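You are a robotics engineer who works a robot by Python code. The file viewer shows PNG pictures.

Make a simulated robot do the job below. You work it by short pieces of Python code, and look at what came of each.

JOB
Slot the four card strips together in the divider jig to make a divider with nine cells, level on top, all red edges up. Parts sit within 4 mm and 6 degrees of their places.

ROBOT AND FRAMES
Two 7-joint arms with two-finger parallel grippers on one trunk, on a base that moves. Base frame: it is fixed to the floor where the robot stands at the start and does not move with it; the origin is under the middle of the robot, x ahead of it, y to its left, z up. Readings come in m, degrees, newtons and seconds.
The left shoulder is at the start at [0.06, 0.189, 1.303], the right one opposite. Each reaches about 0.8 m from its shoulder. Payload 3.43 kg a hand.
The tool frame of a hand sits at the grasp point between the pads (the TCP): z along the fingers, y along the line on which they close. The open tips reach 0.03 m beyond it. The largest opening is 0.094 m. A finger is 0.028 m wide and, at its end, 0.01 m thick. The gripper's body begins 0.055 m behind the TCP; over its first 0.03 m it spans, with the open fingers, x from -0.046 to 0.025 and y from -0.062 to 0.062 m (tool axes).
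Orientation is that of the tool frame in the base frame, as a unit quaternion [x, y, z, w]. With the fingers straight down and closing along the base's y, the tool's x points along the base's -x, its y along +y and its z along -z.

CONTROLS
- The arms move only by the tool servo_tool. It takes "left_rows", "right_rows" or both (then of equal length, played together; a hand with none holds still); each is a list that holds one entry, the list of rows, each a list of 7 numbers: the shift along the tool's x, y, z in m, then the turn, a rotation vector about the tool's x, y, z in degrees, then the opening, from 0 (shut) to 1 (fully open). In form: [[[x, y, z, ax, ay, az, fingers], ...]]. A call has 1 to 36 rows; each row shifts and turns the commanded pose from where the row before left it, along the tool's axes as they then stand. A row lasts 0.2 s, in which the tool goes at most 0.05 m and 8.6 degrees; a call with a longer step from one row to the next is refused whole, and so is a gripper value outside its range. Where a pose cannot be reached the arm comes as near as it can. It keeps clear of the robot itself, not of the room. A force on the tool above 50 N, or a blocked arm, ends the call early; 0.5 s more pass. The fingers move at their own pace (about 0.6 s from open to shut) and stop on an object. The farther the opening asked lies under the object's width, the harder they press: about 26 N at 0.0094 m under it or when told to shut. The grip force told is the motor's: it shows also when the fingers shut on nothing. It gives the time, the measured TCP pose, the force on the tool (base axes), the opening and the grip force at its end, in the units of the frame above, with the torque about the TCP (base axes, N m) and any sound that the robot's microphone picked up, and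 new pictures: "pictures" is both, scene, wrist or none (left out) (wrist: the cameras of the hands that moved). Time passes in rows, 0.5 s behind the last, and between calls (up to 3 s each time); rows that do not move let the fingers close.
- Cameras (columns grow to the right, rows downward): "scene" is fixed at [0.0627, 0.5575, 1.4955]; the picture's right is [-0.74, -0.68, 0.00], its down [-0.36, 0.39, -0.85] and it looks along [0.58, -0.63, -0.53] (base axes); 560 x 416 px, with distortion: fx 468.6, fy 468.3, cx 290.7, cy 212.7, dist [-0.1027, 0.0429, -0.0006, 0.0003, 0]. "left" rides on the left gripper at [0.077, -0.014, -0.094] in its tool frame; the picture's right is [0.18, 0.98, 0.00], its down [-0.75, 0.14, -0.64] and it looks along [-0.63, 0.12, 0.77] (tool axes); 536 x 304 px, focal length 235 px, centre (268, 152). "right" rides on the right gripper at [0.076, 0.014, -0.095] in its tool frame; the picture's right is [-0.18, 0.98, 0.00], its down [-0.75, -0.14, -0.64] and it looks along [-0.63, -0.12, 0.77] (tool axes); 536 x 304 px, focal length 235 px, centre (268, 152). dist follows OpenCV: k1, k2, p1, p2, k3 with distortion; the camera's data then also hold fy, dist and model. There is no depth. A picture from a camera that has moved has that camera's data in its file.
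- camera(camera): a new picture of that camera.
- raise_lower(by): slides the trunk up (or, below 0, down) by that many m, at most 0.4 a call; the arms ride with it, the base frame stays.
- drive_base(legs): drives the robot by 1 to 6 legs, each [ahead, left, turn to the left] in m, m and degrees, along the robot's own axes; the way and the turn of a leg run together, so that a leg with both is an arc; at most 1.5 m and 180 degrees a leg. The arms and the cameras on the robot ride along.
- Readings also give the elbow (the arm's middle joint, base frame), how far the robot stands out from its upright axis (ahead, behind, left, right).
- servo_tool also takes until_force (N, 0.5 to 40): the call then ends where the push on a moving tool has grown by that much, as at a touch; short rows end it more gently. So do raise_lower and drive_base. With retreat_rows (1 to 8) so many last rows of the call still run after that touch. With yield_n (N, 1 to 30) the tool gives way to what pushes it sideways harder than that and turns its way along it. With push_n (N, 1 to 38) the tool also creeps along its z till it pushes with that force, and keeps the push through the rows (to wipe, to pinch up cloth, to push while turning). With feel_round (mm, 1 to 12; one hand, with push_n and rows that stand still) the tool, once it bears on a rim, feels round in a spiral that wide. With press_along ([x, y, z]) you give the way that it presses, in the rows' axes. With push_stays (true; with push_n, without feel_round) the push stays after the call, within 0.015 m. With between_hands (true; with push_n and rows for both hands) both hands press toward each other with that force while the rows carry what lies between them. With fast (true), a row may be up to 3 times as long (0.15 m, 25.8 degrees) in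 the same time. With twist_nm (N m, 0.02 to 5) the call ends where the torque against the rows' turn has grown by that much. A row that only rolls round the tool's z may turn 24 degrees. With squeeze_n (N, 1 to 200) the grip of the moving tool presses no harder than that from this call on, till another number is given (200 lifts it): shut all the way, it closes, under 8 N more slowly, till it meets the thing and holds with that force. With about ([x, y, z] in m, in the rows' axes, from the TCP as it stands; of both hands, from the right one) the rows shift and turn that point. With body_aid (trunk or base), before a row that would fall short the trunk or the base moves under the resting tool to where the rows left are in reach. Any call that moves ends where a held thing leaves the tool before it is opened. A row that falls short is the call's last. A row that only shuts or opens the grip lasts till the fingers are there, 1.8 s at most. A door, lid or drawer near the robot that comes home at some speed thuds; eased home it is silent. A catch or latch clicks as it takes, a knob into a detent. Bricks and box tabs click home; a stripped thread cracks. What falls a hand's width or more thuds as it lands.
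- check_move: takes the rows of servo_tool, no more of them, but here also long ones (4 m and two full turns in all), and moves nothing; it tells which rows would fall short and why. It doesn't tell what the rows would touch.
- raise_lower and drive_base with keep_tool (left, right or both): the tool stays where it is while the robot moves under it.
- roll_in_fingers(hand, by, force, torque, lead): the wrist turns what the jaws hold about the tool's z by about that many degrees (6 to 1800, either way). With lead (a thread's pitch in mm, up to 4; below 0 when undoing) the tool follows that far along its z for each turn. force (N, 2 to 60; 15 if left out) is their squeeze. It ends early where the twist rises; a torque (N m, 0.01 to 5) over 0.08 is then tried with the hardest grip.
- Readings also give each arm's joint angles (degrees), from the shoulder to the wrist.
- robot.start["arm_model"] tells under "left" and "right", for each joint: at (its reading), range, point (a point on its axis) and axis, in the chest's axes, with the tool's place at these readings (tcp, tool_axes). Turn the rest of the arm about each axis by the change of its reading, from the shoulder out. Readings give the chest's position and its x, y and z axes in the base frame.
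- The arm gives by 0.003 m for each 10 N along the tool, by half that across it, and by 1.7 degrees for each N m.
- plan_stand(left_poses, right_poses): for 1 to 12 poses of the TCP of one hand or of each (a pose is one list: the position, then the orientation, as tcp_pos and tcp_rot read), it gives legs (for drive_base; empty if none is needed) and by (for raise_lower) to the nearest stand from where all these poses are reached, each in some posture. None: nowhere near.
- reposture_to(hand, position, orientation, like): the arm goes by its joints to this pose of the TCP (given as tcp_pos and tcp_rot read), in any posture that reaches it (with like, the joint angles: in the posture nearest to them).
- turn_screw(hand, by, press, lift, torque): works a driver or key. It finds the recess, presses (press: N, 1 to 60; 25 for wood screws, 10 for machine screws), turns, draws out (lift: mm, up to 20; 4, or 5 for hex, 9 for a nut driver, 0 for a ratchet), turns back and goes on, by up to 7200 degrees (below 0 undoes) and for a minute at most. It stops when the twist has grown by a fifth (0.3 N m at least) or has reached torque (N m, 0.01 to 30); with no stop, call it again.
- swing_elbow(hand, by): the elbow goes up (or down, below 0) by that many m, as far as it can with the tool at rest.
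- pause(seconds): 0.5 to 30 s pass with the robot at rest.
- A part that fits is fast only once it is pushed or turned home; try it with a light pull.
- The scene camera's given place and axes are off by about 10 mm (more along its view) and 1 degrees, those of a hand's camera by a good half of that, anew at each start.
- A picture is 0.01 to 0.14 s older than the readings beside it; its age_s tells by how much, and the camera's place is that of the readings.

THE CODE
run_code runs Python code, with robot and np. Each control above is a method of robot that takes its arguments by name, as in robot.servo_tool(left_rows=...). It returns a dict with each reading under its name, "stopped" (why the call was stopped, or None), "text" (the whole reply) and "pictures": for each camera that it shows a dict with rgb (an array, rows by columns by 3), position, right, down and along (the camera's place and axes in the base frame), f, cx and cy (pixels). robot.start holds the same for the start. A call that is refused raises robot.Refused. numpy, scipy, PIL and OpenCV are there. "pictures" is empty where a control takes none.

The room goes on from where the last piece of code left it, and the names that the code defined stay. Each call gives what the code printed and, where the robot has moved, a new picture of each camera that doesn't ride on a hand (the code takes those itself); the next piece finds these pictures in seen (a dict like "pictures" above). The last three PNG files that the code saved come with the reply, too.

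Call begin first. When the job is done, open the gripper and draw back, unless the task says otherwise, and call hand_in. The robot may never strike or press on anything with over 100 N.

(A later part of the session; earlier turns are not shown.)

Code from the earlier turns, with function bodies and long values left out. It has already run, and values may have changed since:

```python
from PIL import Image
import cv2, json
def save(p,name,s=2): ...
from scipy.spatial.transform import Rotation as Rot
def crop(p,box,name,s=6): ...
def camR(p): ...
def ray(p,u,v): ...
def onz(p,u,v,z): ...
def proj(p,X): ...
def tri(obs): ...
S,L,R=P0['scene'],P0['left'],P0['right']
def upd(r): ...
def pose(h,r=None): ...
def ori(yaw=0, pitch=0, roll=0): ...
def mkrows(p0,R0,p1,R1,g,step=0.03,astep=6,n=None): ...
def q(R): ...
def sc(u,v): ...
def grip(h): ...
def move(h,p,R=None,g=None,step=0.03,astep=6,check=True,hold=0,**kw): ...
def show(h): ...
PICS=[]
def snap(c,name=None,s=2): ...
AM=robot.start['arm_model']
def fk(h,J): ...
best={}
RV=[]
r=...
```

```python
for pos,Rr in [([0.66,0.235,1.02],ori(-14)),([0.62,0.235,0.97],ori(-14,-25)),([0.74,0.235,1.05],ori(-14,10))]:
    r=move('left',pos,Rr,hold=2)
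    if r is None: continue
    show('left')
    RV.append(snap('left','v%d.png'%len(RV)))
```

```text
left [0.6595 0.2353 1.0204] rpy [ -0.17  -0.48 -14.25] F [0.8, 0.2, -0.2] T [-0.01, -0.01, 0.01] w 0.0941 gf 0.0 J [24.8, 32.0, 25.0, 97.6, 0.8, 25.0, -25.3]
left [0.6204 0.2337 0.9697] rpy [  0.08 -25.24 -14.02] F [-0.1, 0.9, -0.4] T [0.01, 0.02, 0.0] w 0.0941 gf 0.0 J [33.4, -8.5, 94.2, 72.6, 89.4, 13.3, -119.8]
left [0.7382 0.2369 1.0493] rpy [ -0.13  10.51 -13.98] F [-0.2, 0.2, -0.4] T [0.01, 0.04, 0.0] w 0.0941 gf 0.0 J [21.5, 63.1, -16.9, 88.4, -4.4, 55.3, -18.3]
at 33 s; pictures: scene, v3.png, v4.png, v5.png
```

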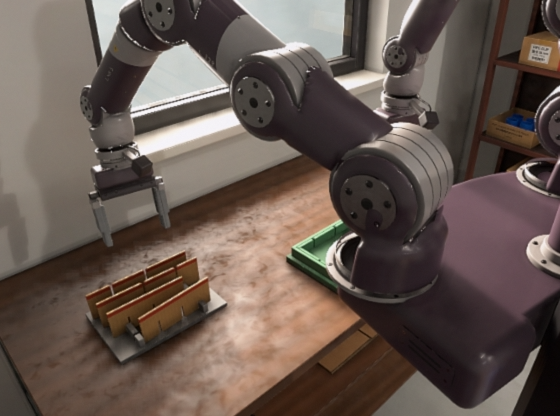

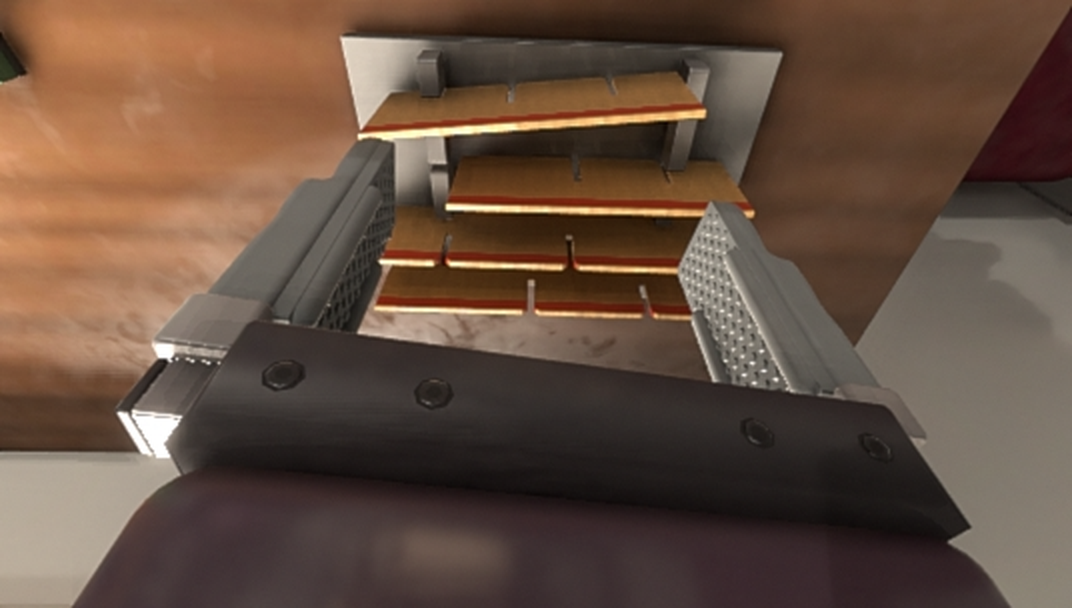

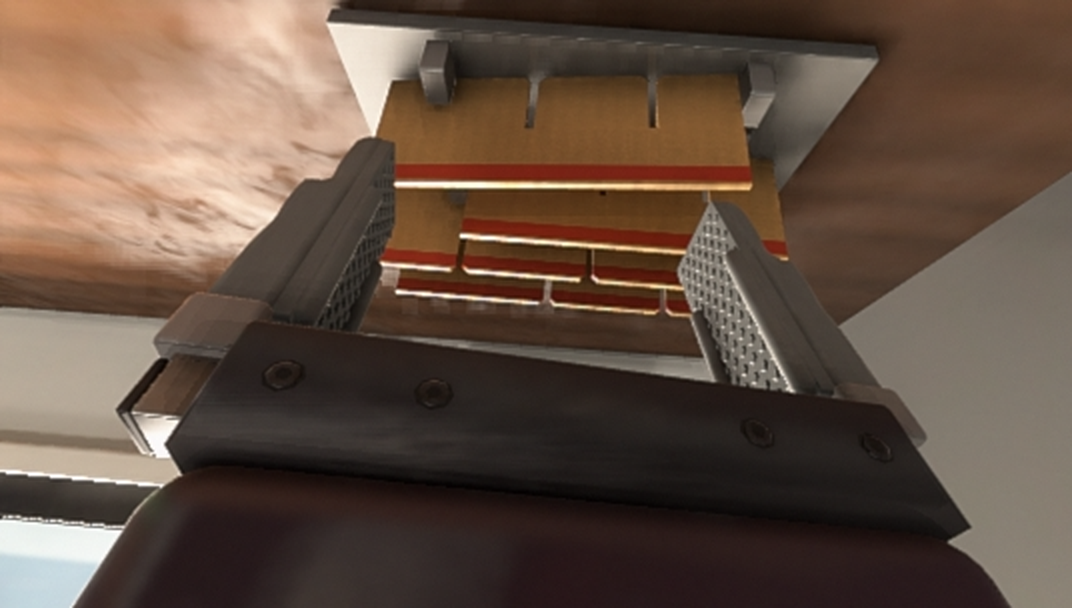

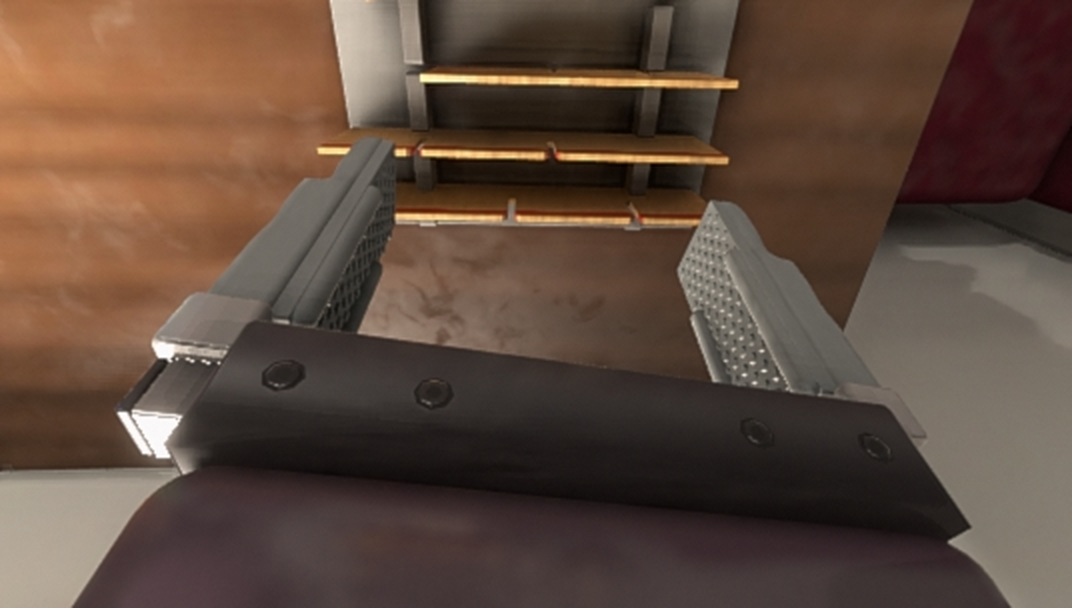

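```python
move('left',[0.66,0.235,1.05],ori(-14)); show('left')
JR=[]
for pos,Rr in [([0.50,-0.16,1.05],ori(5)),([0.54,-0.20,1.06],ori(95)),([0.54,-0.12,1.06],ori(-85))]:
    r=move('right',pos,Rr,hold=2)
    if r is None: continue
    show('right')
    JR.append(snap('right','v%d.png'%len(JR)))
```

```text
left [0.6609 0.2338 1.0481] rpy [  0.03  -0.23 -14.01] F [-0.7, -1.0, 0.6] T [0.01, 0.04, -0.02] w 0.0941 gf 0.1 J [24.4, 45.7, -10.4, 118.1, 0.0, 26.4, -24.0]
right [ 0.4973 -0.1592  1.0498] rpy [0.   0.   4.93] F [-1.3, 0.4, -0.1] T [-0.03, 0.01, 0.0] w 0.094 gf 0.0 J [-21.6, 22.4, 20.1, 118.7, 0.2, 18.6, 2.2]
right [ 0.5409 -0.2004  1.0605] rpy [ 0.08  0.08 95.03] F [0.4, 0.3, -0.3] T [0.0, -0.05, 0.02] w 0.094 gf 0.0 J [-14.2, 25.9, 17.8, 110.4, -0.2, 25.7, -95.0]
CHECK right hand would fall short: row 15, 16, 17, 18, 19, 20, 21, 22, 23, 24, 25, 26, 27, 28, 29, 30 (row 15: joint 7 at its end (1 is at the shoulder); short by 0.0 m and 4.0 degrees; another posture of the arm reaches the last pose; with body_aid the robot looks for a place from which the rows are in reach)
at 41 s; pictures: scene, v0.png, v1.png
```

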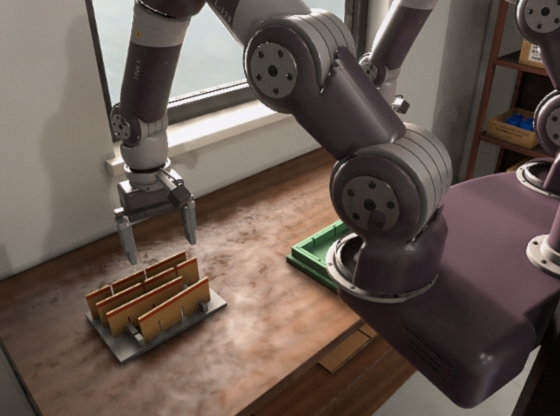

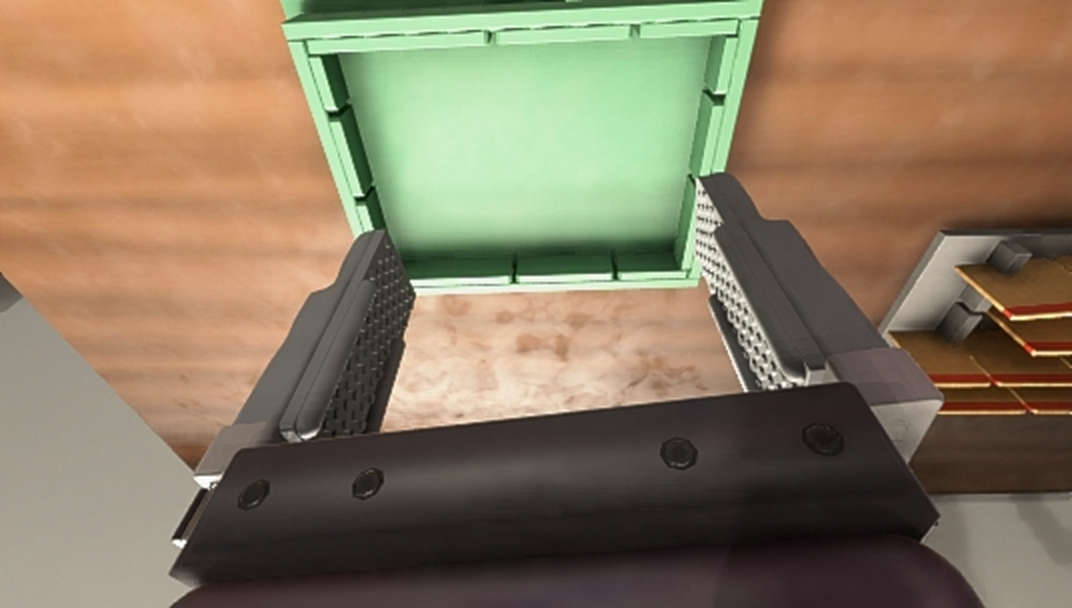

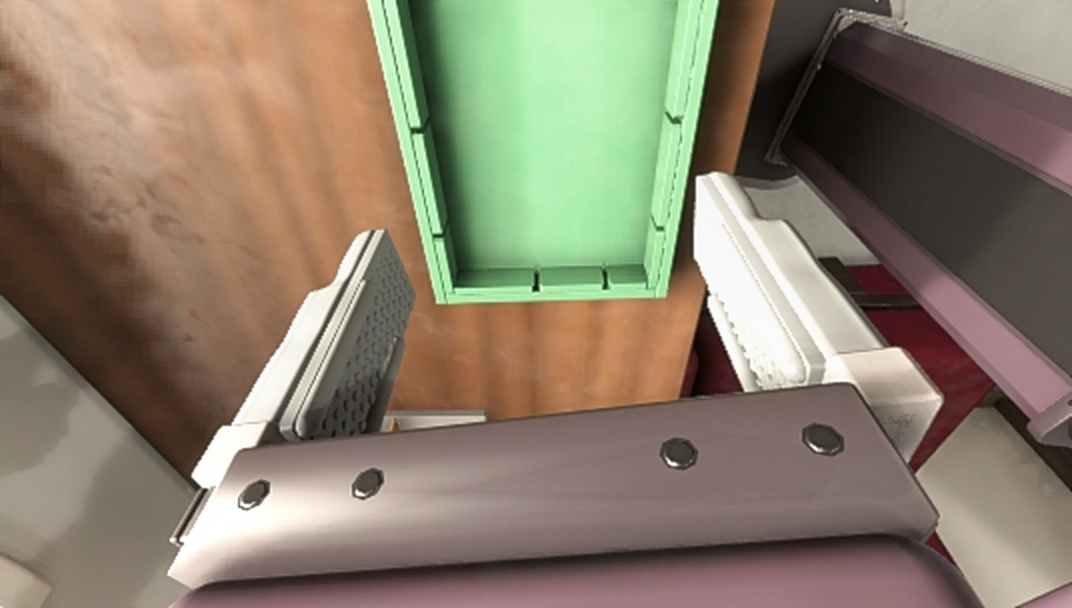

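```python
move('right',[0.52,-0.16,1.08],ori(5))
JR.append(snap('right'))
for pos,Rr in [([0.55,-0.13,1.06],ori(-80)),([0.55,-0.11,1.12],ori(-130)),([0.56,-0.17,1.0],ori(5))]:
    r=move('right',pos,Rr,hold=2)
    if r is None: continue
    show('right')
    JR.append(snap('right','v%d.png'%len(JR)))
```

```text
right [ 0.5497 -0.1302  1.0618] rpy [  0.     0.   -79.86] F [-0.2, -0.1, 0.4] T [0.0, 0.05, 0.02] w 0.094 gf 0.0 J [-25.2, 27.1, 18.5, 106.0, -0.2, 28.4, 90.9]
right [ 0.5487 -0.1099  1.1189] rpy [   0.35    0.21 -129.94] F [-0.1, 0.2, 0.4] T [0.0, -0.01, -0.03] w 0.094 gf 0.1 J [-28.3, 20.9, 15.0, 106.2, -0.1, 37.5, 143.8]
right [ 0.5617 -0.1702  1.0002] rpy [0.13 0.34 5.04] F [-0.5, 0.0, 0.3] T [0.02, 0.01, -0.02] w 0.094 gf 0.1 J [-18.7, 35.8, 23.3, 100.2, 0.5, 20.8, -1.2]
at 56 s; pictures: scene, v3.png, v4.png, v5.png
```

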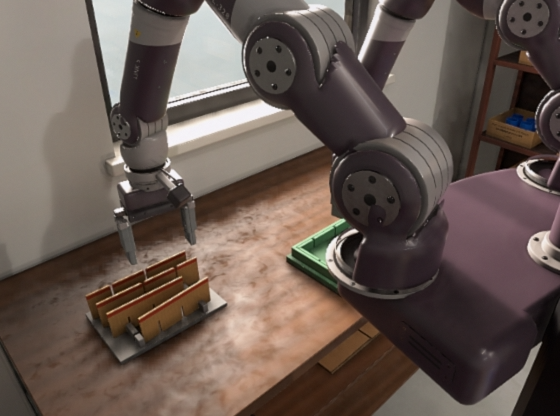

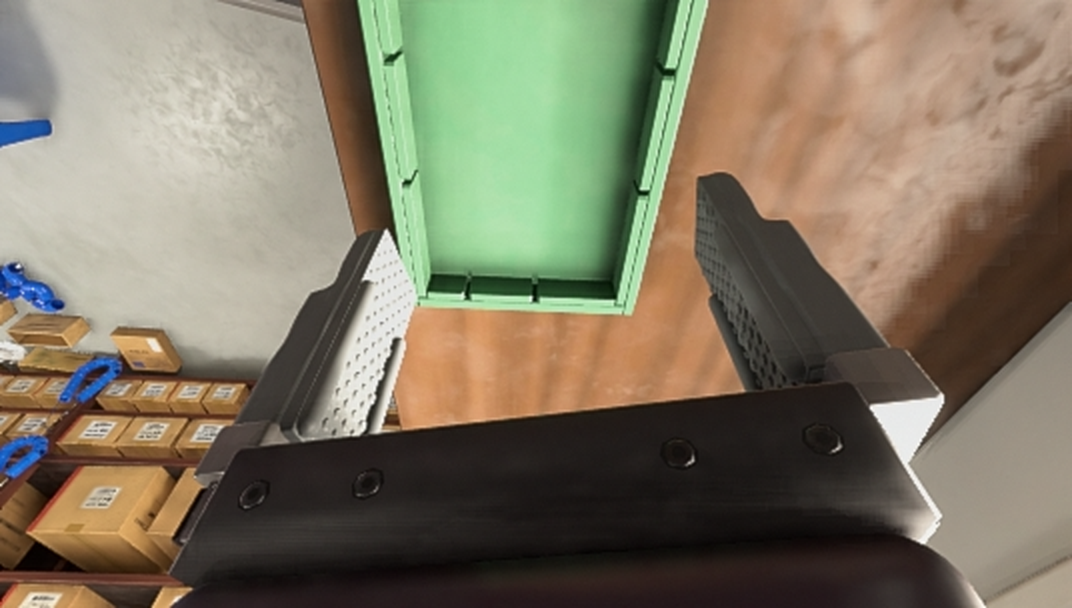

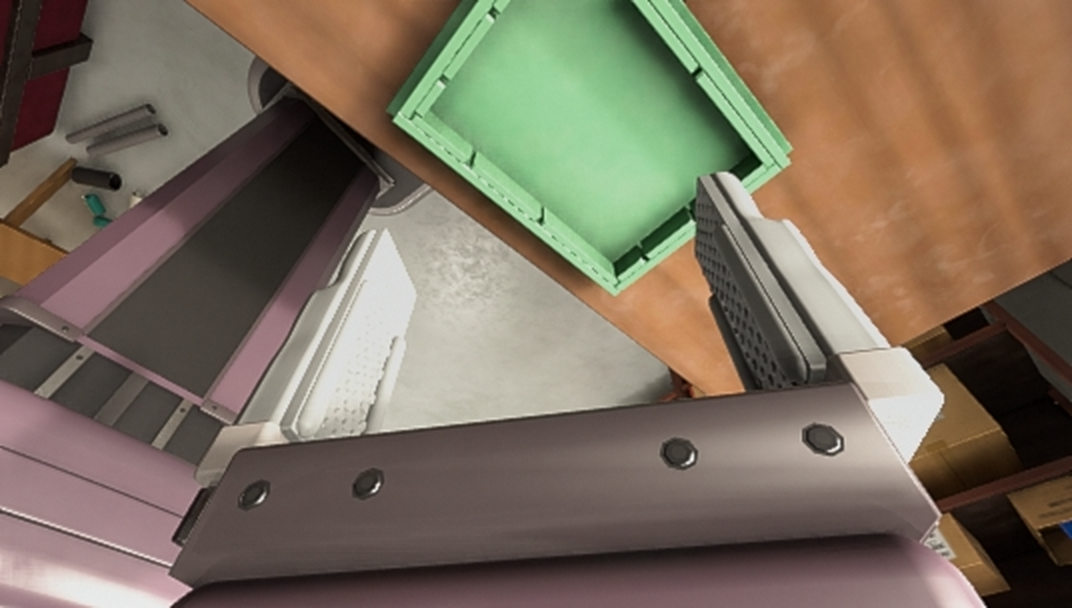

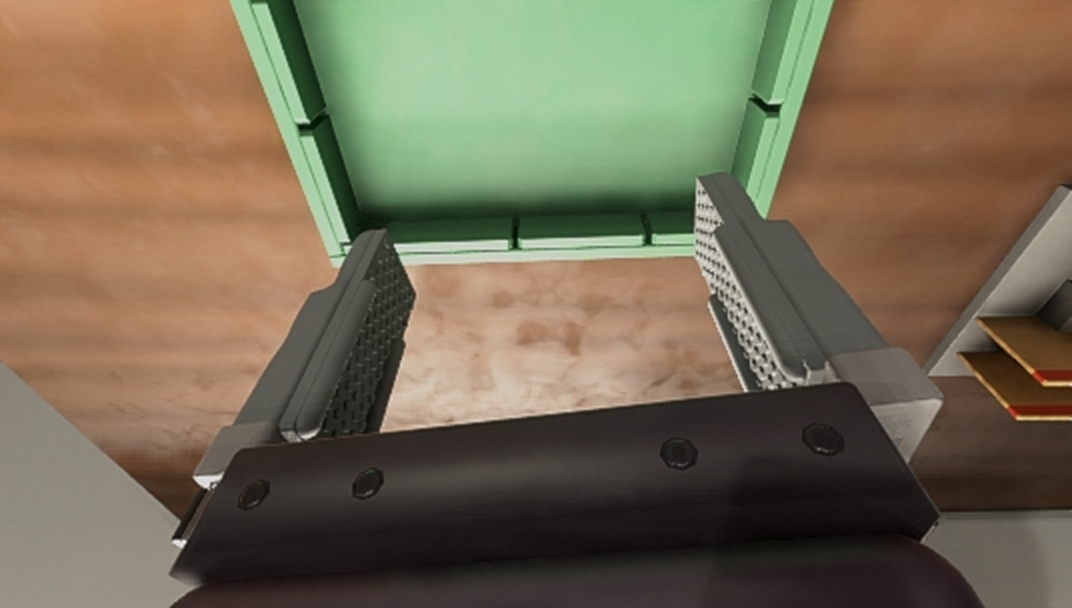

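```python
def o2(p,u,v): return (p,u/2-0.25,v/2-0.25)
print('far left',tri([o2(JR[0],699,287),o2(JR[1],436,304)]))
print('far right',tri([o2(JR[3],633,315),o2(JR[5],333,268)]))
print('near left',tri([o2(JR[0],760,15),o2(JR[1],666,297),o2(JR[4],392,120)]))
print('near right',tri([o2(JR[0],285,36),o2(JR[4],615,295)]))
crop(JR[5],(120,30,200,90),'a.png',12)
crop(JR[5],(235,95,345,140),'b.png',10)
save(JR[2],'c.png')
```

```text
far left (array([ 0.6293, -0.0597,  0.8872]), [array([-0.9, -1.1]), array([-0.7,  1.2])])
far right (array([ 0.6194, -0.2854,  0.8886]), [array([-0.2, -0.5]), array([-0.5,  0.6])])
near left (array([ 0.4642, -0.0542,  0.8937]), [array([-1.8, -3.9]), array([-3. ,  1.8]), array([-0.2,  1. ])])
near right (array([ 0.4545, -0.2751,  0.8936]), [array([-1.2,  0.6]), array([-0.6, -0.4])])
at 56 s; pictures: a.png, b.png, c.png
```

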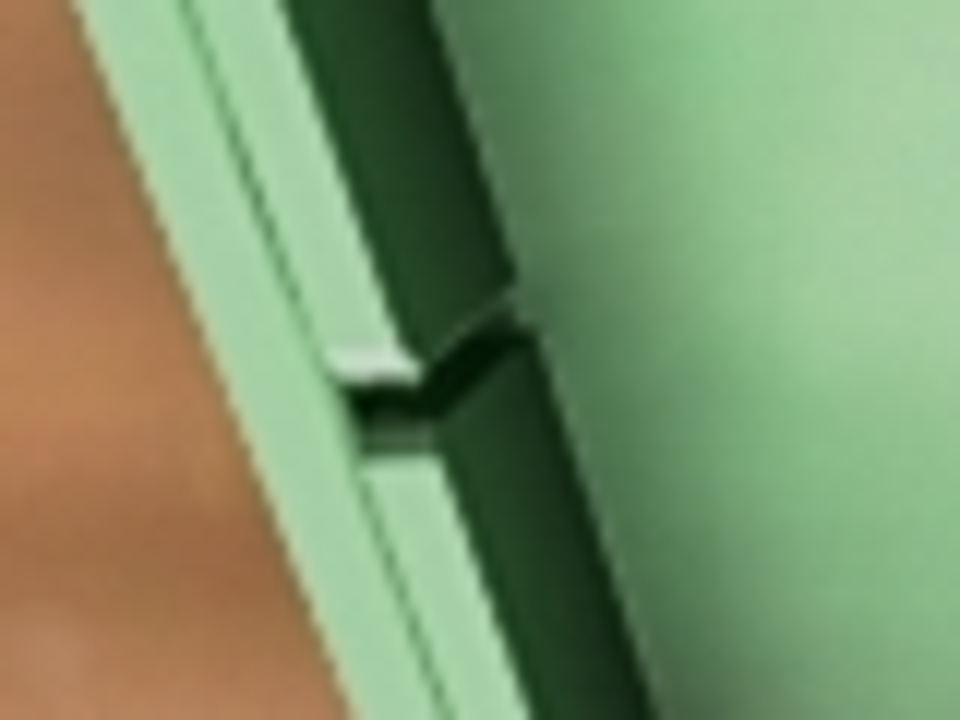

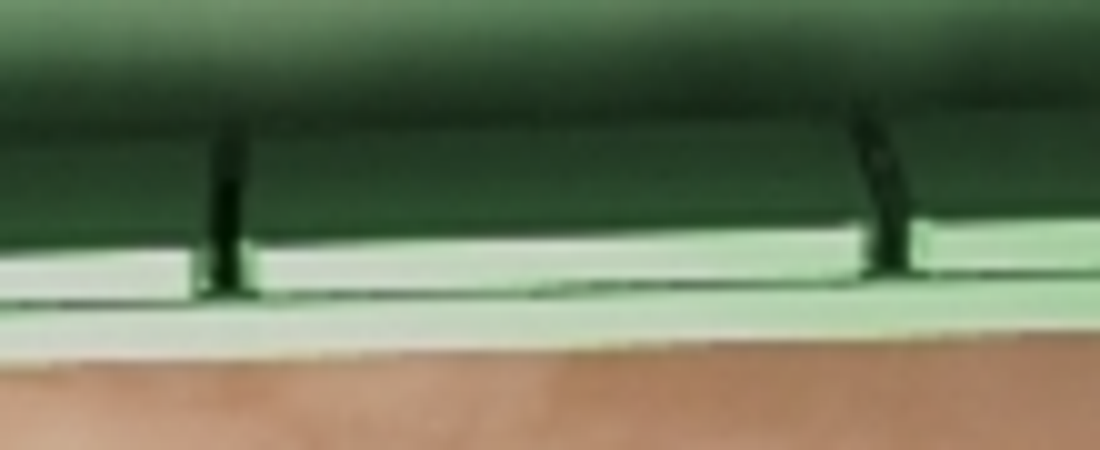

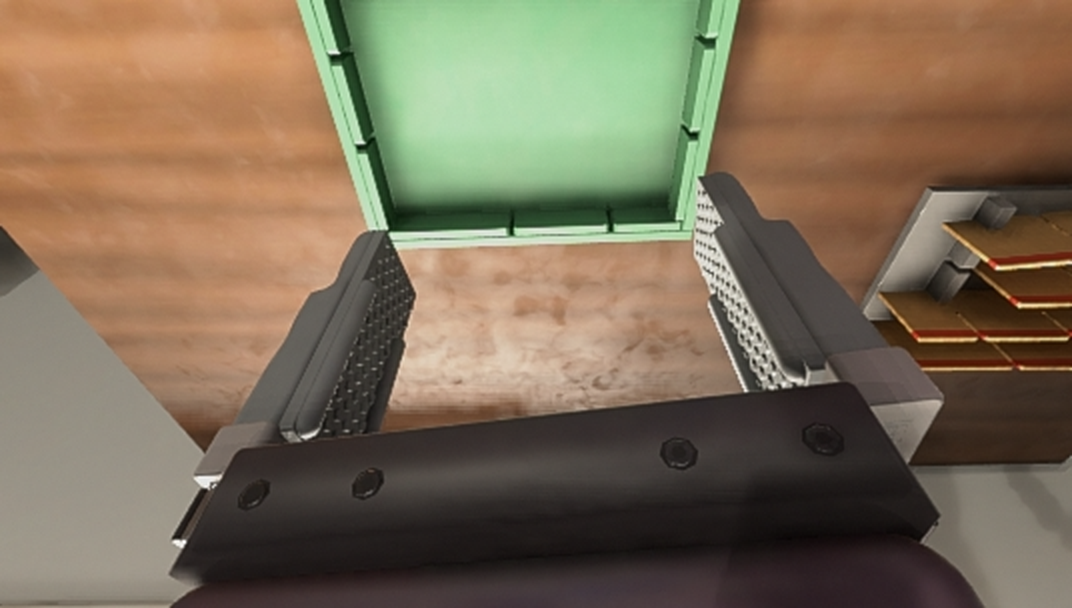

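```python
move('right',[0.50,-0.30,1.10],ori(0)); move('right',[0.42,-0.50,1.10],ori(-30)); show('right')
JL=[]
move('left',[0.60,0.05,1.06],ori(-14))
for pos,Rr in [([0.49,-0.17,1.06],ori(-14)),([0.55,-0.13,1.05],ori(-103)),([0.54,-0.21,1.05],ori(77))]:
    if len(JL)==2: move('left',[0.57,-0.17,1.0],ori(-14),hold=2); JL.append(snap('left'))
    r=move('left',pos,Rr,hold=2)
    if r is None: continue
    show('left')
    JL.append(snap('left','v%d.png'%len(JL)))
```

```text
right [ 0.4193 -0.4961  1.1016] rpy [ -0.06   0.22 -30.38] F [-0.1, 0.2, 0.3] T [-0.02, 0.01, -0.01] w 0.094 gf 0.0 J [37.5, 23.2, 18.1, 103.5, -0.2, 35.4, -21.4]
left [ 0.4923 -0.1668  1.0602] rpy [  0.17   0.48 -13.78] F [-0.3, 0.2, -0.7] T [0.01, 0.0, -0.02] w 0.0941 gf 0.2 J [-43.1, 43.4, -5.9, 113.5, 0.3, 29.2, 43.3]
left [ 0.5478 -0.1317  1.0507] rpy [   0.11   -0.23 -103.07] F [0.3, 0.1, -0.1] T [0.0, 0.01, 0.02] w 0.0941 gf 0.2 J [-33.4, 43.9, -3.0, 110.8, 0.2, 27.9, -55.4]
left [ 0.5403 -0.2094  1.0511] rpy [ 0.09 -0.07 77.25] F [-0.9, -0.2, 0.4] T [0.0, 0.0, 0.02] w 0.0941 gf 0.0 J [-40.9, 49.7, -1.8, 94.5, -0.1, 37.7, 132.6]
at 76 s; pictures: scene, v0.png, v1.png, v3.png
```

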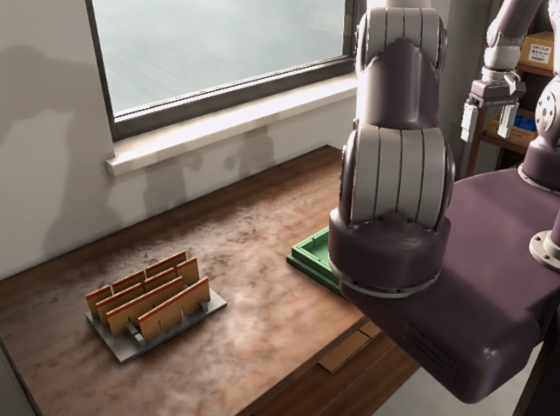

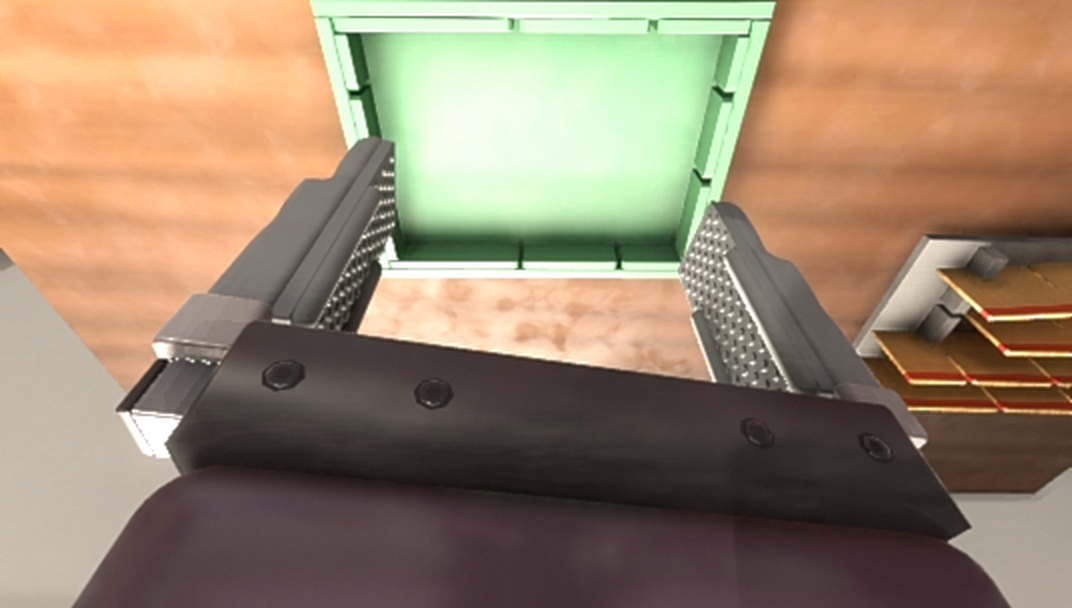

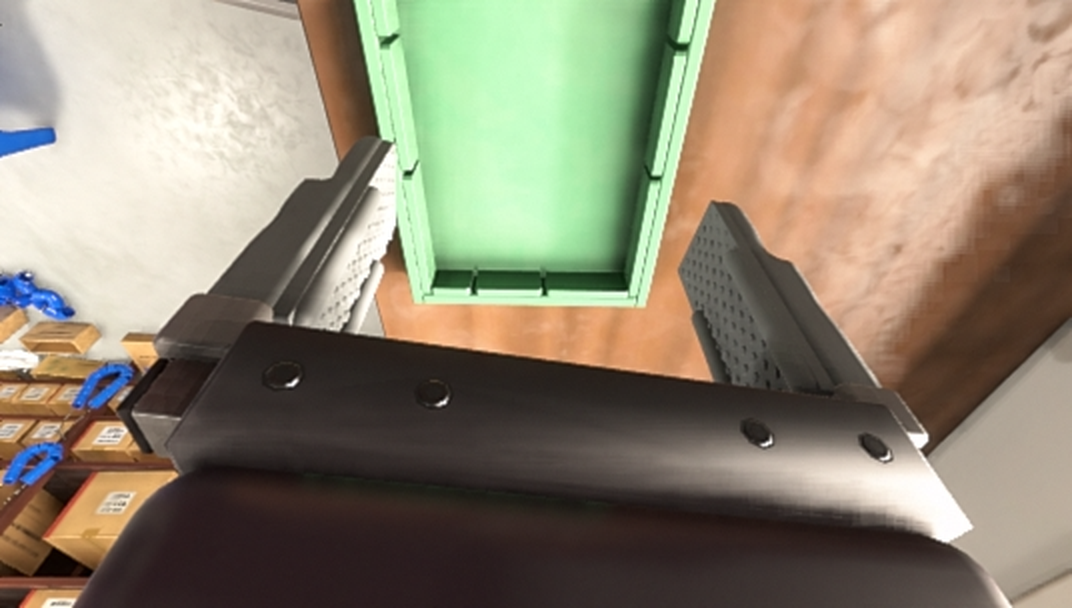

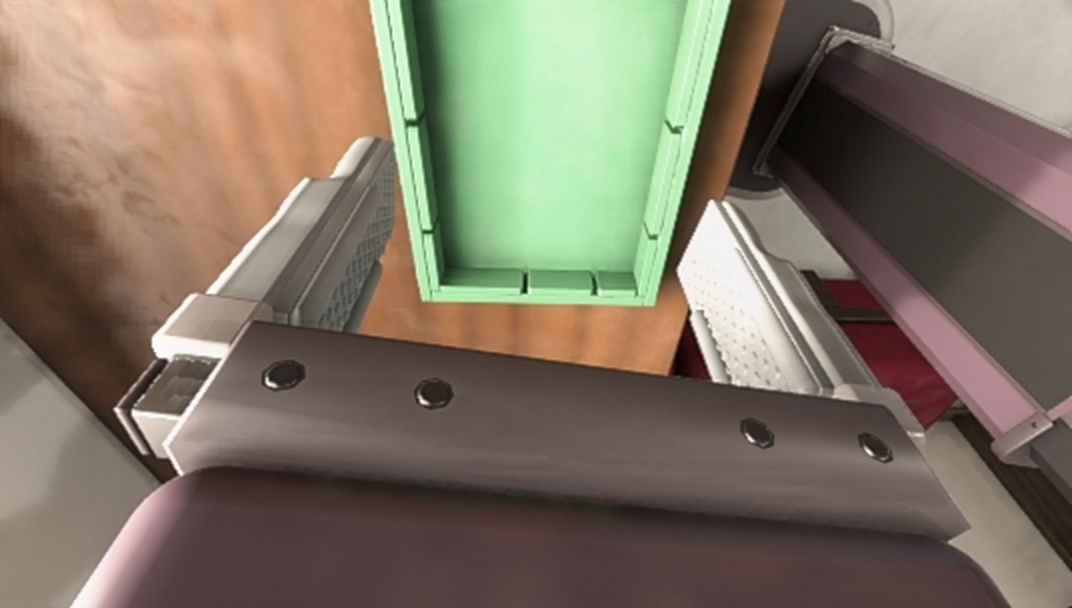

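```python
for c in ['left','right']:
    A=[]
    for p in PICS:
        if p['cam']!=c: continue
        t=p['R'].inv().apply(np.array(p['position'])-p['tcp']); M=p['R'].inv()*Rot.from_matrix(camR(p).T)
        A.append(np.r_[t*1000,M.as_rotvec(degrees=True)])
    A=np.array(A); print(c,A.mean(0),A.std(0)); print(A.round(2))
save(JL[2],'a.png')
r=robot.camera(camera='left'); print(r['text']); print(r.keys())
```

```text
left [ 76.3398 -14.5393 -94.5943 -33.2694 -27.5823  75.916 ] [0.7752 0.6966 0.7172 0.0664 0.1081 0.0867]
[[ 76.25 -14.12 -95.94 -33.26 -27.48  75.92]
 [ 75.26 -15.3  -94.4  -33.35 -27.46  76.04]
 [ 76.06 -14.33 -94.26 -33.39 -27.71  75.89]
 [ 76.58 -15.47 -94.78 -33.19 -27.55  75.93]
 [ 77.45 -15.9  -93.43 -33.35 -27.59  75.82]
 [ 76.67 -14.59 -94.21 -33.19 -27.45  75.82]
 [ 74.79 -14.15 -95.52 -33.19 -27.47  75.96]
 [ 75.5  -15.08 -95.6  -33.21 -27.72  75.99]
 [ 76.97 -14.07 -94.1  -33.28 -27.73  76.09]
 [ 76.79 -13.64 -94.14 -33.25 -27.58  75.88]
 [ 76.5  -13.75 -94.75 -33.28 -27.52  75.86]
 [ 77.25 -14.08 -94.02 -33.3  -27.73  75.79]]
right [ 76.6553  14.3299 -95.0354 -29.0167 -34.9236  96.024 ] [1.0564 0.692  0.9411 0.0735 0.0875 0.0398]
[[ 78.37  13.97 -95.75 -28.95 -34.92  95.94]
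 [ 75.71  14.76 -95.9  -29.01 -34.88  96.04]
 [ 75.67  15.52 -94.58 -29.03 -34.92  96.07]
 [ 75.46  14.23 -95.68 -29.02 -34.87  96.05]
 [ 77.44  14.05 -93.   -28.95 -35.13  96.  ]
 [ 76.34  13.13 -95.44 -28.98 -34.85  96.04]
 [ 77.59  14.64 -94.91 -29.18 -34.89  96.02]]
taken
dict_keys(['stopped', 'text', 'taken', 'pictures'])
at 76 s; pictures: a.png
```

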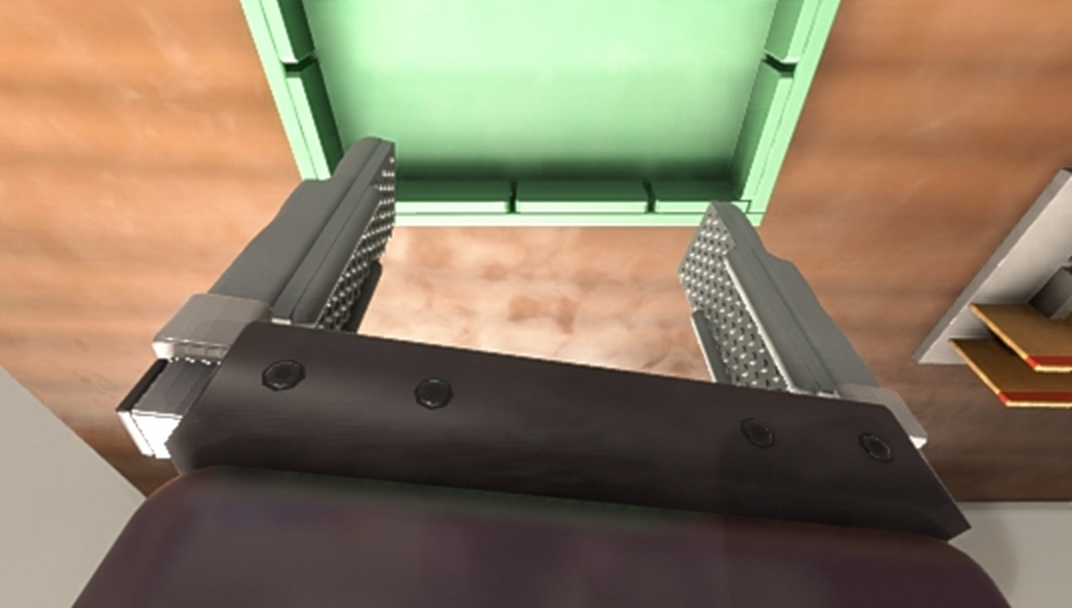

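```python
from scipy.optimize import least_squares
from scipy.ndimage import map_coordinates, gaussian_filter
from PIL import ImageDraw
NOM={'left':(np.array([76.6,-14.4,-94.5])/1000,Rot.from_rotvec([-33.27,-27.58,75.92],degrees=True)),
     'right':(np.array([76.4,14.3,-95.0])/1000,Rot.from_rotvec([-29.02,-34.92,96.02],degrees=True))}
CAL={'left':np.zeros(6),'right':np.zeros(6)}  # mm, deg in the camera frame
def cal(p,c=None,d=None):
    if p['cam']=='scene': return p
    c=CAL[p['cam']] if c is None else c
    if d is not None: c=c+d
    Rc=camR(p).T
    o=np.array(p['position'])+Rc@(c[:3]/1000); Rn=Rc@Rot.from_rotvec(c[3:6],degrees=True).as_matrix()
    z=dict(p); z.update(position=o,right=Rn[:,0],down=Rn[:,1],along=Rn[:,2],cx=p['cx']-0.5,cy=p['cy']-0.5); return z
def camtool(p):
    t,M=NOM[p['cam']]; Rt=Rot.from_matrix(camR(p).T)*M.inv(); return np.array(p['position'])-Rt.apply(t),Rt
def J2W(j,X):
    X=np.atleast_2d(X); return Rot.from_euler('z',j[3],degrees=True).apply(X/1000)+j[:3]/1000
CN={'NL':(-1,1),'NR':(-1,-1),'FL':(1,1),'FR':(1,-1)}
obs=[(JR[0],'FL',699,287),(JR[0],'NL',760,15),(JR[0],'NR',285,36),(JR[1],'FL',436,304),(JR[1],'NL',666,297),(JR[3],'FR',633,315),(JR[4],'NL',392,120),(JR[4],'NR',615,295),(JR[4],'FR',790,163),(JR[5],'FR',333,268),
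(JL[0],'NR',314,15),(JL[0],'NL',773,19),(JL[1],'NR',415,303),(JL[1],'FR',645,307),(JL[2],'FL',760,226),(JL[3],'FL',423,301),(JL[3],'NL',654,306)]
def res(x):
    j=x[:6]; C={'left':x[6:12],'right':x[12:18]}; o=[]
    for p,n,u,v in obs:
        o+=list(proj(cal(p,C[p['cam']]),J2W(j,np.array([CN[n][0]*j[4],CN[n][1]*j[5],0])))[0]-[u/2-0.5,v/2-0.5])
    return np.r_[o,x[6:]/np.tile([4,4,4,.6,.6,.6],2)*0.5]
s=least_squares(res,np.r_[542,-168,890,-2.5,83,112,np.zeros(12)])
print(s.x.reshape(3,6)); print(s.fun[:-12].round(1))
jig=s.x[:6].copy(); CAL['left']=s.x[6:12].copy(); CAL['right']=s.x[12:18].copy()
def rect(p,j,name=None,res=4,z=0,ext=(100,130)):
    xs=np.arange(ext[0],-ext[0],-1/res); ys=np.arange(ext[1],-ext[1],-1/res)
    Y,X=np.meshgrid(ys,xs); uv=proj(cal(p),J2W(j,np.c_[X.ravel(),Y.ravel(),np.full(X.size,z)])).astype(np.float32)
    im=cv2.remap(p['rgb'],uv[:,0].reshape(X.shape),uv[:,1].reshape(X.shape),cv2.INTER_CUBIC)
    if name: Image.fromarray(im).save(name)
    return im
Image.fromarray(np.vstack([np.hstack([rect(JR[0],jig,res=3),rect(JL[0],jig,res=3)]),np.hstack([rect(JL[1],jig,res=3),rect(JL[3],jig,res=3)])])).save('a.png')
```

```text
[[ 541.0645 -170.3569  885.5193   -3.462    83.2622  113.4156]
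 [  -5.8114   -0.6176   -1.4945   -1.4113    0.2071   -0.1905]
 [  -3.3303   -5.8707   -1.2472   -0.5614   -0.0573    0.2559]]
[-1.1  0.6  0.1 -1.7  0.1 -0.5  0.4  0.9 -2.6  0.6 -0.1  0.8  2.1 -0.2  0.5 -0.5 -0.2 -0.3  0.4  1.   0.3 -1.1 -0.5 -1.5  1.6  0.4 -1.   0.2 -0.3
  0.8  1.6  1.1 -1.8  1.1]
at 76 s; pictures: a.png
```

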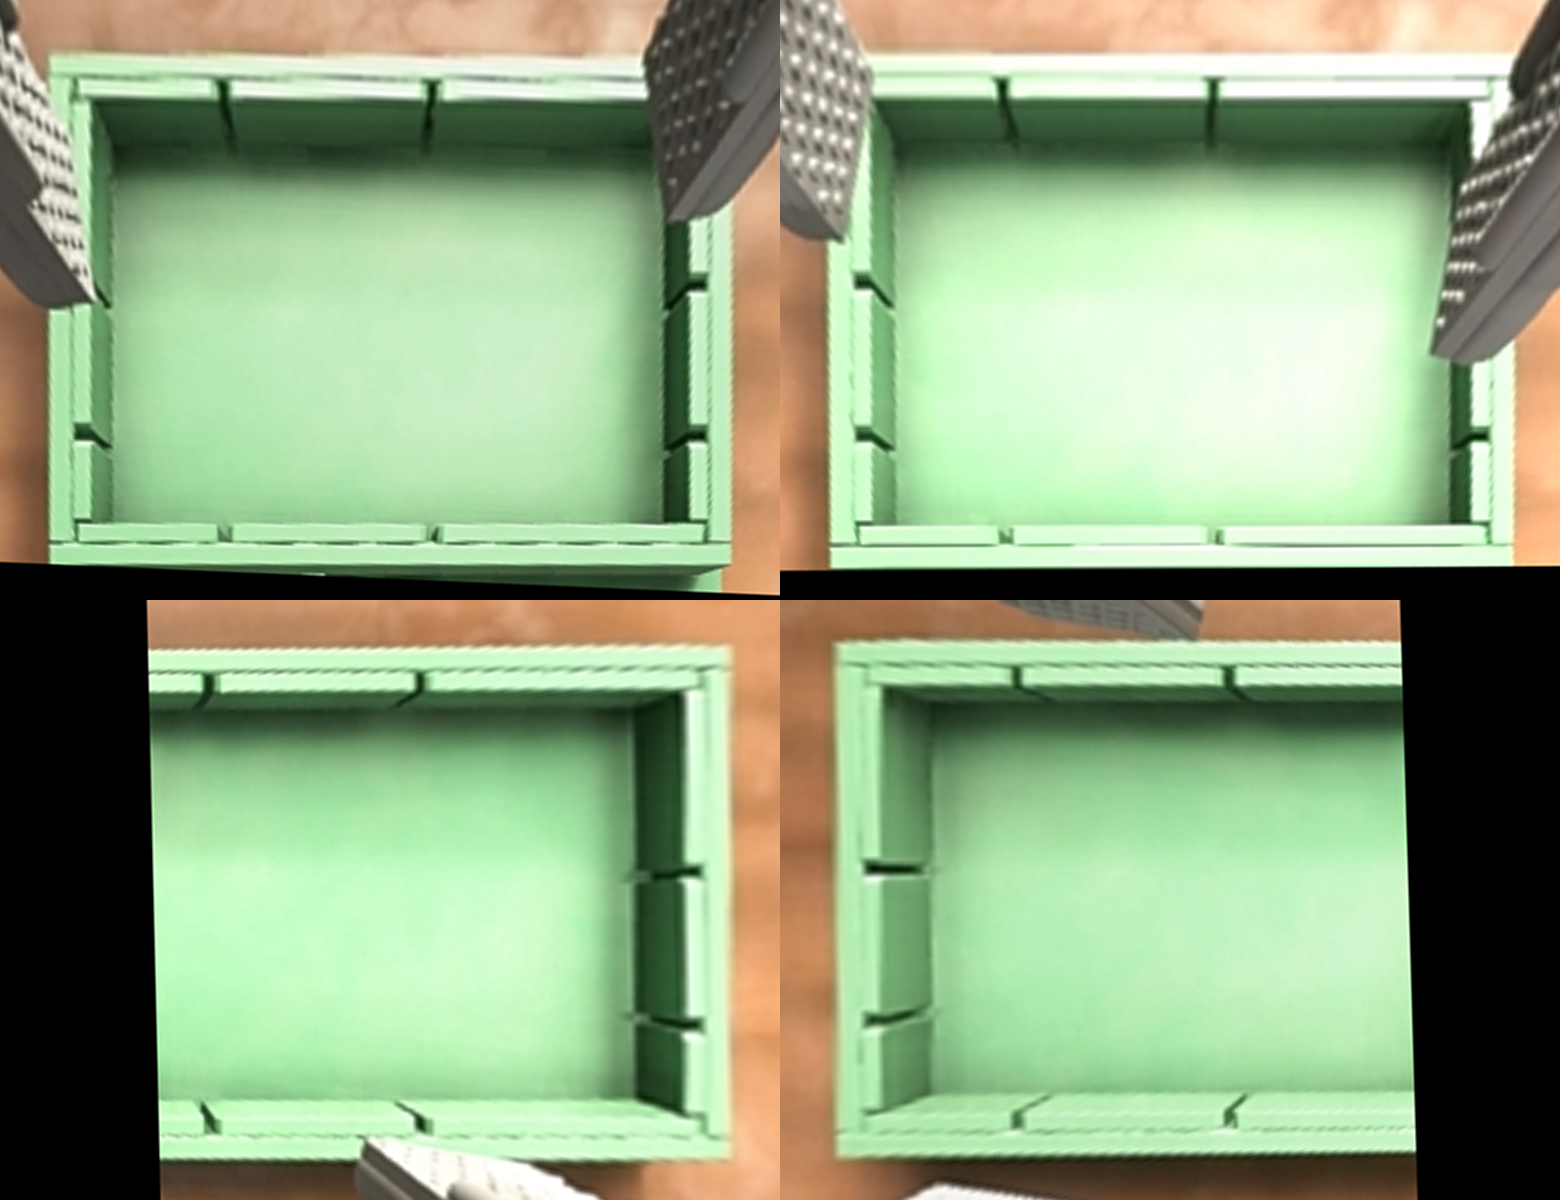

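```python
MASKP={'left':[[(0,608),(100,470),(110,400),(150,340),(183,290),(215,285),(295,172),(328,170),(358,130),(402,132),(404,240),(368,325),(700,368),(685,310),(670,270),(708,193),(745,198),(775,250),(802,256),(850,378),(895,388),(935,440),(980,525),(1072,608)]],
 'right':[[(0,608),(160,540),(188,465),(210,420),(255,410),(302,287),(328,275),(358,224),(392,222),(424,292),(410,345),(392,420),(735,385),(700,300),(686,260),(688,168),(735,164),(765,210),(795,213),(850,342),(912,340),(950,395),(945,520),(1072,608)]]}
def mkmask(polys):
    m=np.zeros((304,536),np.uint8)
    for pl in polys: cv2.fillPoly(m,[(np.array(pl)/2).astype(np.int32)],1)
    return m
MASK={c:mkmask(MASKP[c]) for c in MASKP}
def chan(p,kind):
    key='ch_'+kind
    if key not in p:
        a=p['rgb'].astype(float)
        if kind=='gr': im=(a[...,1]-a[...,0])
        elif kind=='lum': im=a.mean(2)
        elif kind=='rb': im=a[...,0]-a[...,2]
        elif kind=='g': im=a[...,1]
        elif kind=='r': im=a[...,0]
        p[key]=im
    return p[key]
def findedge(p,pc,A,B,side,kind,sign,n=None,rng=3,mask=None,minc=8,ridge=False):
    """A,B world ends; side: world direction of +normal; sign: sign of gradient along +normal. returns list of (t,uv,normal)"""
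    ab=proj(pc,np.array([A,B])); 
    if n is None: n=int(np.clip(np.linalg.norm(ab[1]-ab[0])/4,1,60))
    ts=(np.arange(n)+.5)/n; X=A+np.outer(ts,B-A)
    if ((X-pc['position'])@pc['along']).min()<0.02: return []
    uv=proj(pc,X); d=proj(pc,X+(B-A)*1e-3)-uv; d/=np.linalg.norm(d,axis=1)[:,None]
    nr=np.c_[-d[:,1],d[:,0]]; sd=proj(pc,X+np.array(side)*1e-4)-uv; nr*=np.sign((nr*sd).sum(1))[:,None]
    im=chan(p,kind); m=MASK.get(p['cam']) if mask is None else mask; out=[]
    ss=np.arange(-rng-1.5,rng+1.51,0.25)
    H,W=im.shape
    for t,c,dd,nn in zip(ts,uv,d,nr):
        if not(4<c[0]<W-5 and 4<c[1]<H-5): continue
        if m is not None and m[int(c[1]),int(c[0])]: continue
        P=c[None,None]+ss[:,None,None]*nn+np.arange(-1.5,1.6,1)[None,:,None]*dd
        pr=map_coordinates(im,[P[...,1],P[...,0]],order=1,mode='nearest').mean(1)
        pr=gaussian_filter(pr,2,mode='nearest')
        if ridge: g=sign*(pr[:-12]+pr[12:]-2*pr[6:-6])/2; s2=ss[6:-6]
        else: g=sign*(pr[8:]-pr[:-8]); s2=ss[4:-4]
        k=int(np.argmax(g))
        if k==0 or k==len(g)-1 or g[k]<minc: continue
        off=s2[k]+0.25*0.5*(g[k-1]-g[k+1])/(g[k-1]-2*g[k]+g[k+1])
        out.append((t,c+off*nn,nn))
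    return out
# jig params: cx,cy,z,yaw,a,b,wall(seam),liner(inner)
def jigedges(j):
    a,b,w1,w2=j[4:8]; E=[]
    for ax,sg in [(0,1),(0,-1),(1,1),(1,-1)]:
        for typ,w in [('out',0),('seam',w1),('in',w2)]:
            h=[a-w,b-w]; A=np.zeros(3);B=np.zeros(3);A[ax]=B[ax]=sg*h[ax];A[1-ax]=-h[1-ax]+4;B[1-ax]=h[1-ax]-4
            nn=np.zeros(3);nn[ax]=sg
            E.append((typ,*J2W(j,np.array([A,B])),Rot.from_euler('z',j[3],degrees=True).apply(nn)))
    return E
def jigobs(p,j,d,rng=3,mask=None):
    pc=cal(p,None,d); O=[]
    for i,(typ,A,B,nn) in enumerate(jigedges(j)):
        ins=(A-pc['position'])@nn/(pc['position'][2]-A[2])
        if typ=='out' and ins>0.42: f=findedge(p,pc,A,B,nn,'gr',-1,rng=rng,minc=20,mask=mask)
        elif typ=='in' and ins>0.2: f=findedge(p,pc,A,B,nn,'lum',1,rng=rng,minc=20,mask=mask)
        elif typ=='seam': f=findedge(p,pc,A,B,nn,'lum',1,rng=min(rng,2),minc=5,ridge=True,mask=mask)
        else: f=[]
        if len(f)>2: O.append((i,np.array([x[0] for x in f]),np.array([x[1] for x in f]),np.array([x[2] for x in f])))
    return O
def edgeres(pc,E,O):
    o=[]
    for i,t,uv,nn in O:
        A,B=E[i][1:3]; ab=proj(pc,A+np.outer(t,B-A)); o.append(((ab-uv)*nn).sum(1))
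    return np.concatenate(o) if o else np.zeros(0)
VJ=JR+JL
j=np.r_[jig,8,14]; D=np.zeros((len(VJ),6))
for it,rng in enumerate([3,2,1.5]):
    OO=[jigobs(p,j,d,rng) for p,d in zip(VJ,D)]
    def res(x):
        j=x[:8]; C={'left':x[8:14],'right':x[14:20]}; D=x[20:].reshape(-1,6); E=jigedges(j)
        o=[edgeres(cal(p,C[p['cam']],d),E,O)/0.5 for p,d,O in zip(VJ,D,OO)]
        return np.r_[np.concatenate(o),x[8:20]/np.tile([4,4,4,.6,.6,.6],2),(D/[.6,.6,.6,.1,.1,.1]).ravel()]
    s=least_squares(res,np.r_[j,CAL['left'],CAL['right'],D.ravel()],loss='soft_l1',x_scale='jac')
    j=s.x[:8].copy();CAL['left']=s.x[8:14].copy();CAL['right']=s.x[14:20].copy();D=s.x[20:].reshape(-1,6).copy()
    print(j,CAL)
print(D.round(2))
for p,d,O in zip(VJ,D,OO):
    print(p['cam'],[(o[0],len(o[1]),round(float(np.median(edgeres(cal(p,None,d),jigedges(j),[o]))),2)) for o in O])
```

```text
[ 542.8179 -171.5566  880.7547   -3.5189   84.0032  116.3513    7.8683   14.5526] {'left': array([-3.9593,  0.2481, -0.2575, -1.2697, -0.2258, -0.2455]), 'right': array([-3.2945, -7.4493, -2.7237, -0.8251, -0.161 ,  0.1552])}
[ 542.8914 -171.7594  882.2699   -3.542    83.4871  115.4976    7.8127   14.4282] {'left': array([-4.1948,  1.3876,  0.3305, -1.135 , -0.2182, -0.212 ]), 'right': array([-3.57  , -6.772 , -2.1617, -0.7479, -0.1511,  0.1811])}
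[ 542.8582 -171.7473  882.8432   -3.5522   83.3311  115.2136    7.7646   14.3934] {'left': array([-4.1228,  1.5099,  0.3422, -1.1386, -0.2313, -0.2085]), 'right': array([-3.6399, -6.8049, -2.0759, -0.7666, -0.1434,  0.189 ])}
[[-0.1  -3.29 -1.35 -0.71 -0.02  0.01]
 [-0.25 -0.11  0.04  0.08 -0.05 -0.08]
 [ 0.22  0.12  0.01  0.03  0.05 -0.11]
 [ 1.87  1.57 -0.07 -0.03 -0.03  0.11]
 [-2.43 -4.71  5.98 -0.03  0.78  0.87]
 [ 0.07  1.26 -0.08  0.06 -0.07 -0.04]
 [-0.12 -3.91 -2.63 -0.68 -0.04 -0.06]
 [ 0.58  0.37  0.49 -0.01  0.    0.1 ]
 [-0.06  0.32 -0.5   0.08  0.   -0.  ]
 [-0.35  0.03 10.63  0.03  0.03 -0.02]]
right [(0, 32, -0.02), (1, 32, 0.04), (2, 31, 0.22), (4, 49, 0.13), (7, 13, -0.03), (8, 16, -0.38), (9, 22, -0.11), (10, 18, -0.17), (11, 18, -0.2)]
right [(1, 39, -0.05), (2, 37, 0.01), (4, 13, -0.74), (5, 33, 0.17), (6, 26, -0.14), (7, 16, 0.4), (8, 20, 0.01)]
right [(0, 35, 0.05), (1, 34, -0.11), (2, 34, 0.03), (7, 21, 0.13), (8, 24, -0.17), (9, 28, 0.02), (10, 26, -0.1), (11, 25, -0.04)]
right [(1, 39, -0.09), (2, 37, 0.02), (4, 11, -0.85), (5, 34, 0.15), (9, 25, -0.02), (10, 23, -0.09), (11, 21, 0.06)]
right [(1, 27, -0.74), (3, 34, -1.06), (4, 27, -0.28), (5, 6, -0.11), (7, 17, 0.77), (9, 16, 0.48), (10, 14, 0.34), (11, 13, 0.52)]
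right [(0, 34, 0.14), (1, 35, -0.11), (2, 33, -0.02), (6, 30, -0.06), (7, 23, 0.12), (8, 22, -0.17), (9, 40, 0.14), (10, 34, -0.11), (11, 33, -0.13)]
left [(0, 33, -0.13), (1, 34, 0.15), (2, 33, 0.37), (4, 48, 0.14), (6, 19, -0.25), (7, 14, 0.16), (8, 19, -0.15), (10, 9, -0.3), (11, 8, -0.24)]
left [(1, 40, -0.09), (2, 37, 0.03), (4, 6, -0.31), (5, 35, -0.04), (9, 26, -0.01), (10, 20, -0.16), (11, 20, 0.14)]
left [(0, 36, 0.24), (1, 36, -0.17), (2, 37, -0.09), (6, 35, -0.12), (7, 30, 0.25), (8, 27, -0.24), (9, 25, 0.04), (10, 23, -0.08), (11, 23, -0.06)]
left [(1, 40, -0.0), (2, 38, -0.07), (4, 39, -0.14), (5, 5, 1.68), (6, 27, -0.05), (7, 9, 0.24), (8, 21, -0.05)]
at 76 s; pictures: none, as the robot has not moved
```

```python
def overlay(p,pc,segs,name=None,s=4,box=None,pts=None):
    im=Image.fromarray(p['rgb']).resize((p['rgb'].shape[1]*s,p['rgb'].shape[0]*s),Image.BICUBIC); dr=ImageDraw.Draw(im)
    for sg in segs:
        A,B=sg[0],sg[1]; col=sg[2] if len(sg)>2 else (255,0,255)
        X=A+np.outer(np.linspace(0,1,20),B-A); X=X[(X-pc['position'])@pc['along']>0.02]
        if len(X)<2: continue
        uv=(proj(pc,X)+.5)*s; dr.line([tuple(x) for x in uv],fill=col,width=1)
    if pts is not None:
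        for u in pts:
            x,y=(np.array(u)+.5)*s; dr.ellipse([x-1.5,y-1.5,x+1.5,y+1.5],fill=(0,0,255))
    if box: im=im.crop([b*s for b in box])
    if name: im.save(name)
    return im
for k,nm in [(9,'a.png'),(4,'b.png'),(6,'c.png')]:
    overlay(VJ[k],cal(VJ[k],None,D[k]),[e[1:3] for e in jigedges(j)],nm,5,(140,0,410,165),np.vstack([o[2] for o in OO[k]]))
```

```text
at 76 s; pictures: a.png, b.png, c.png
```

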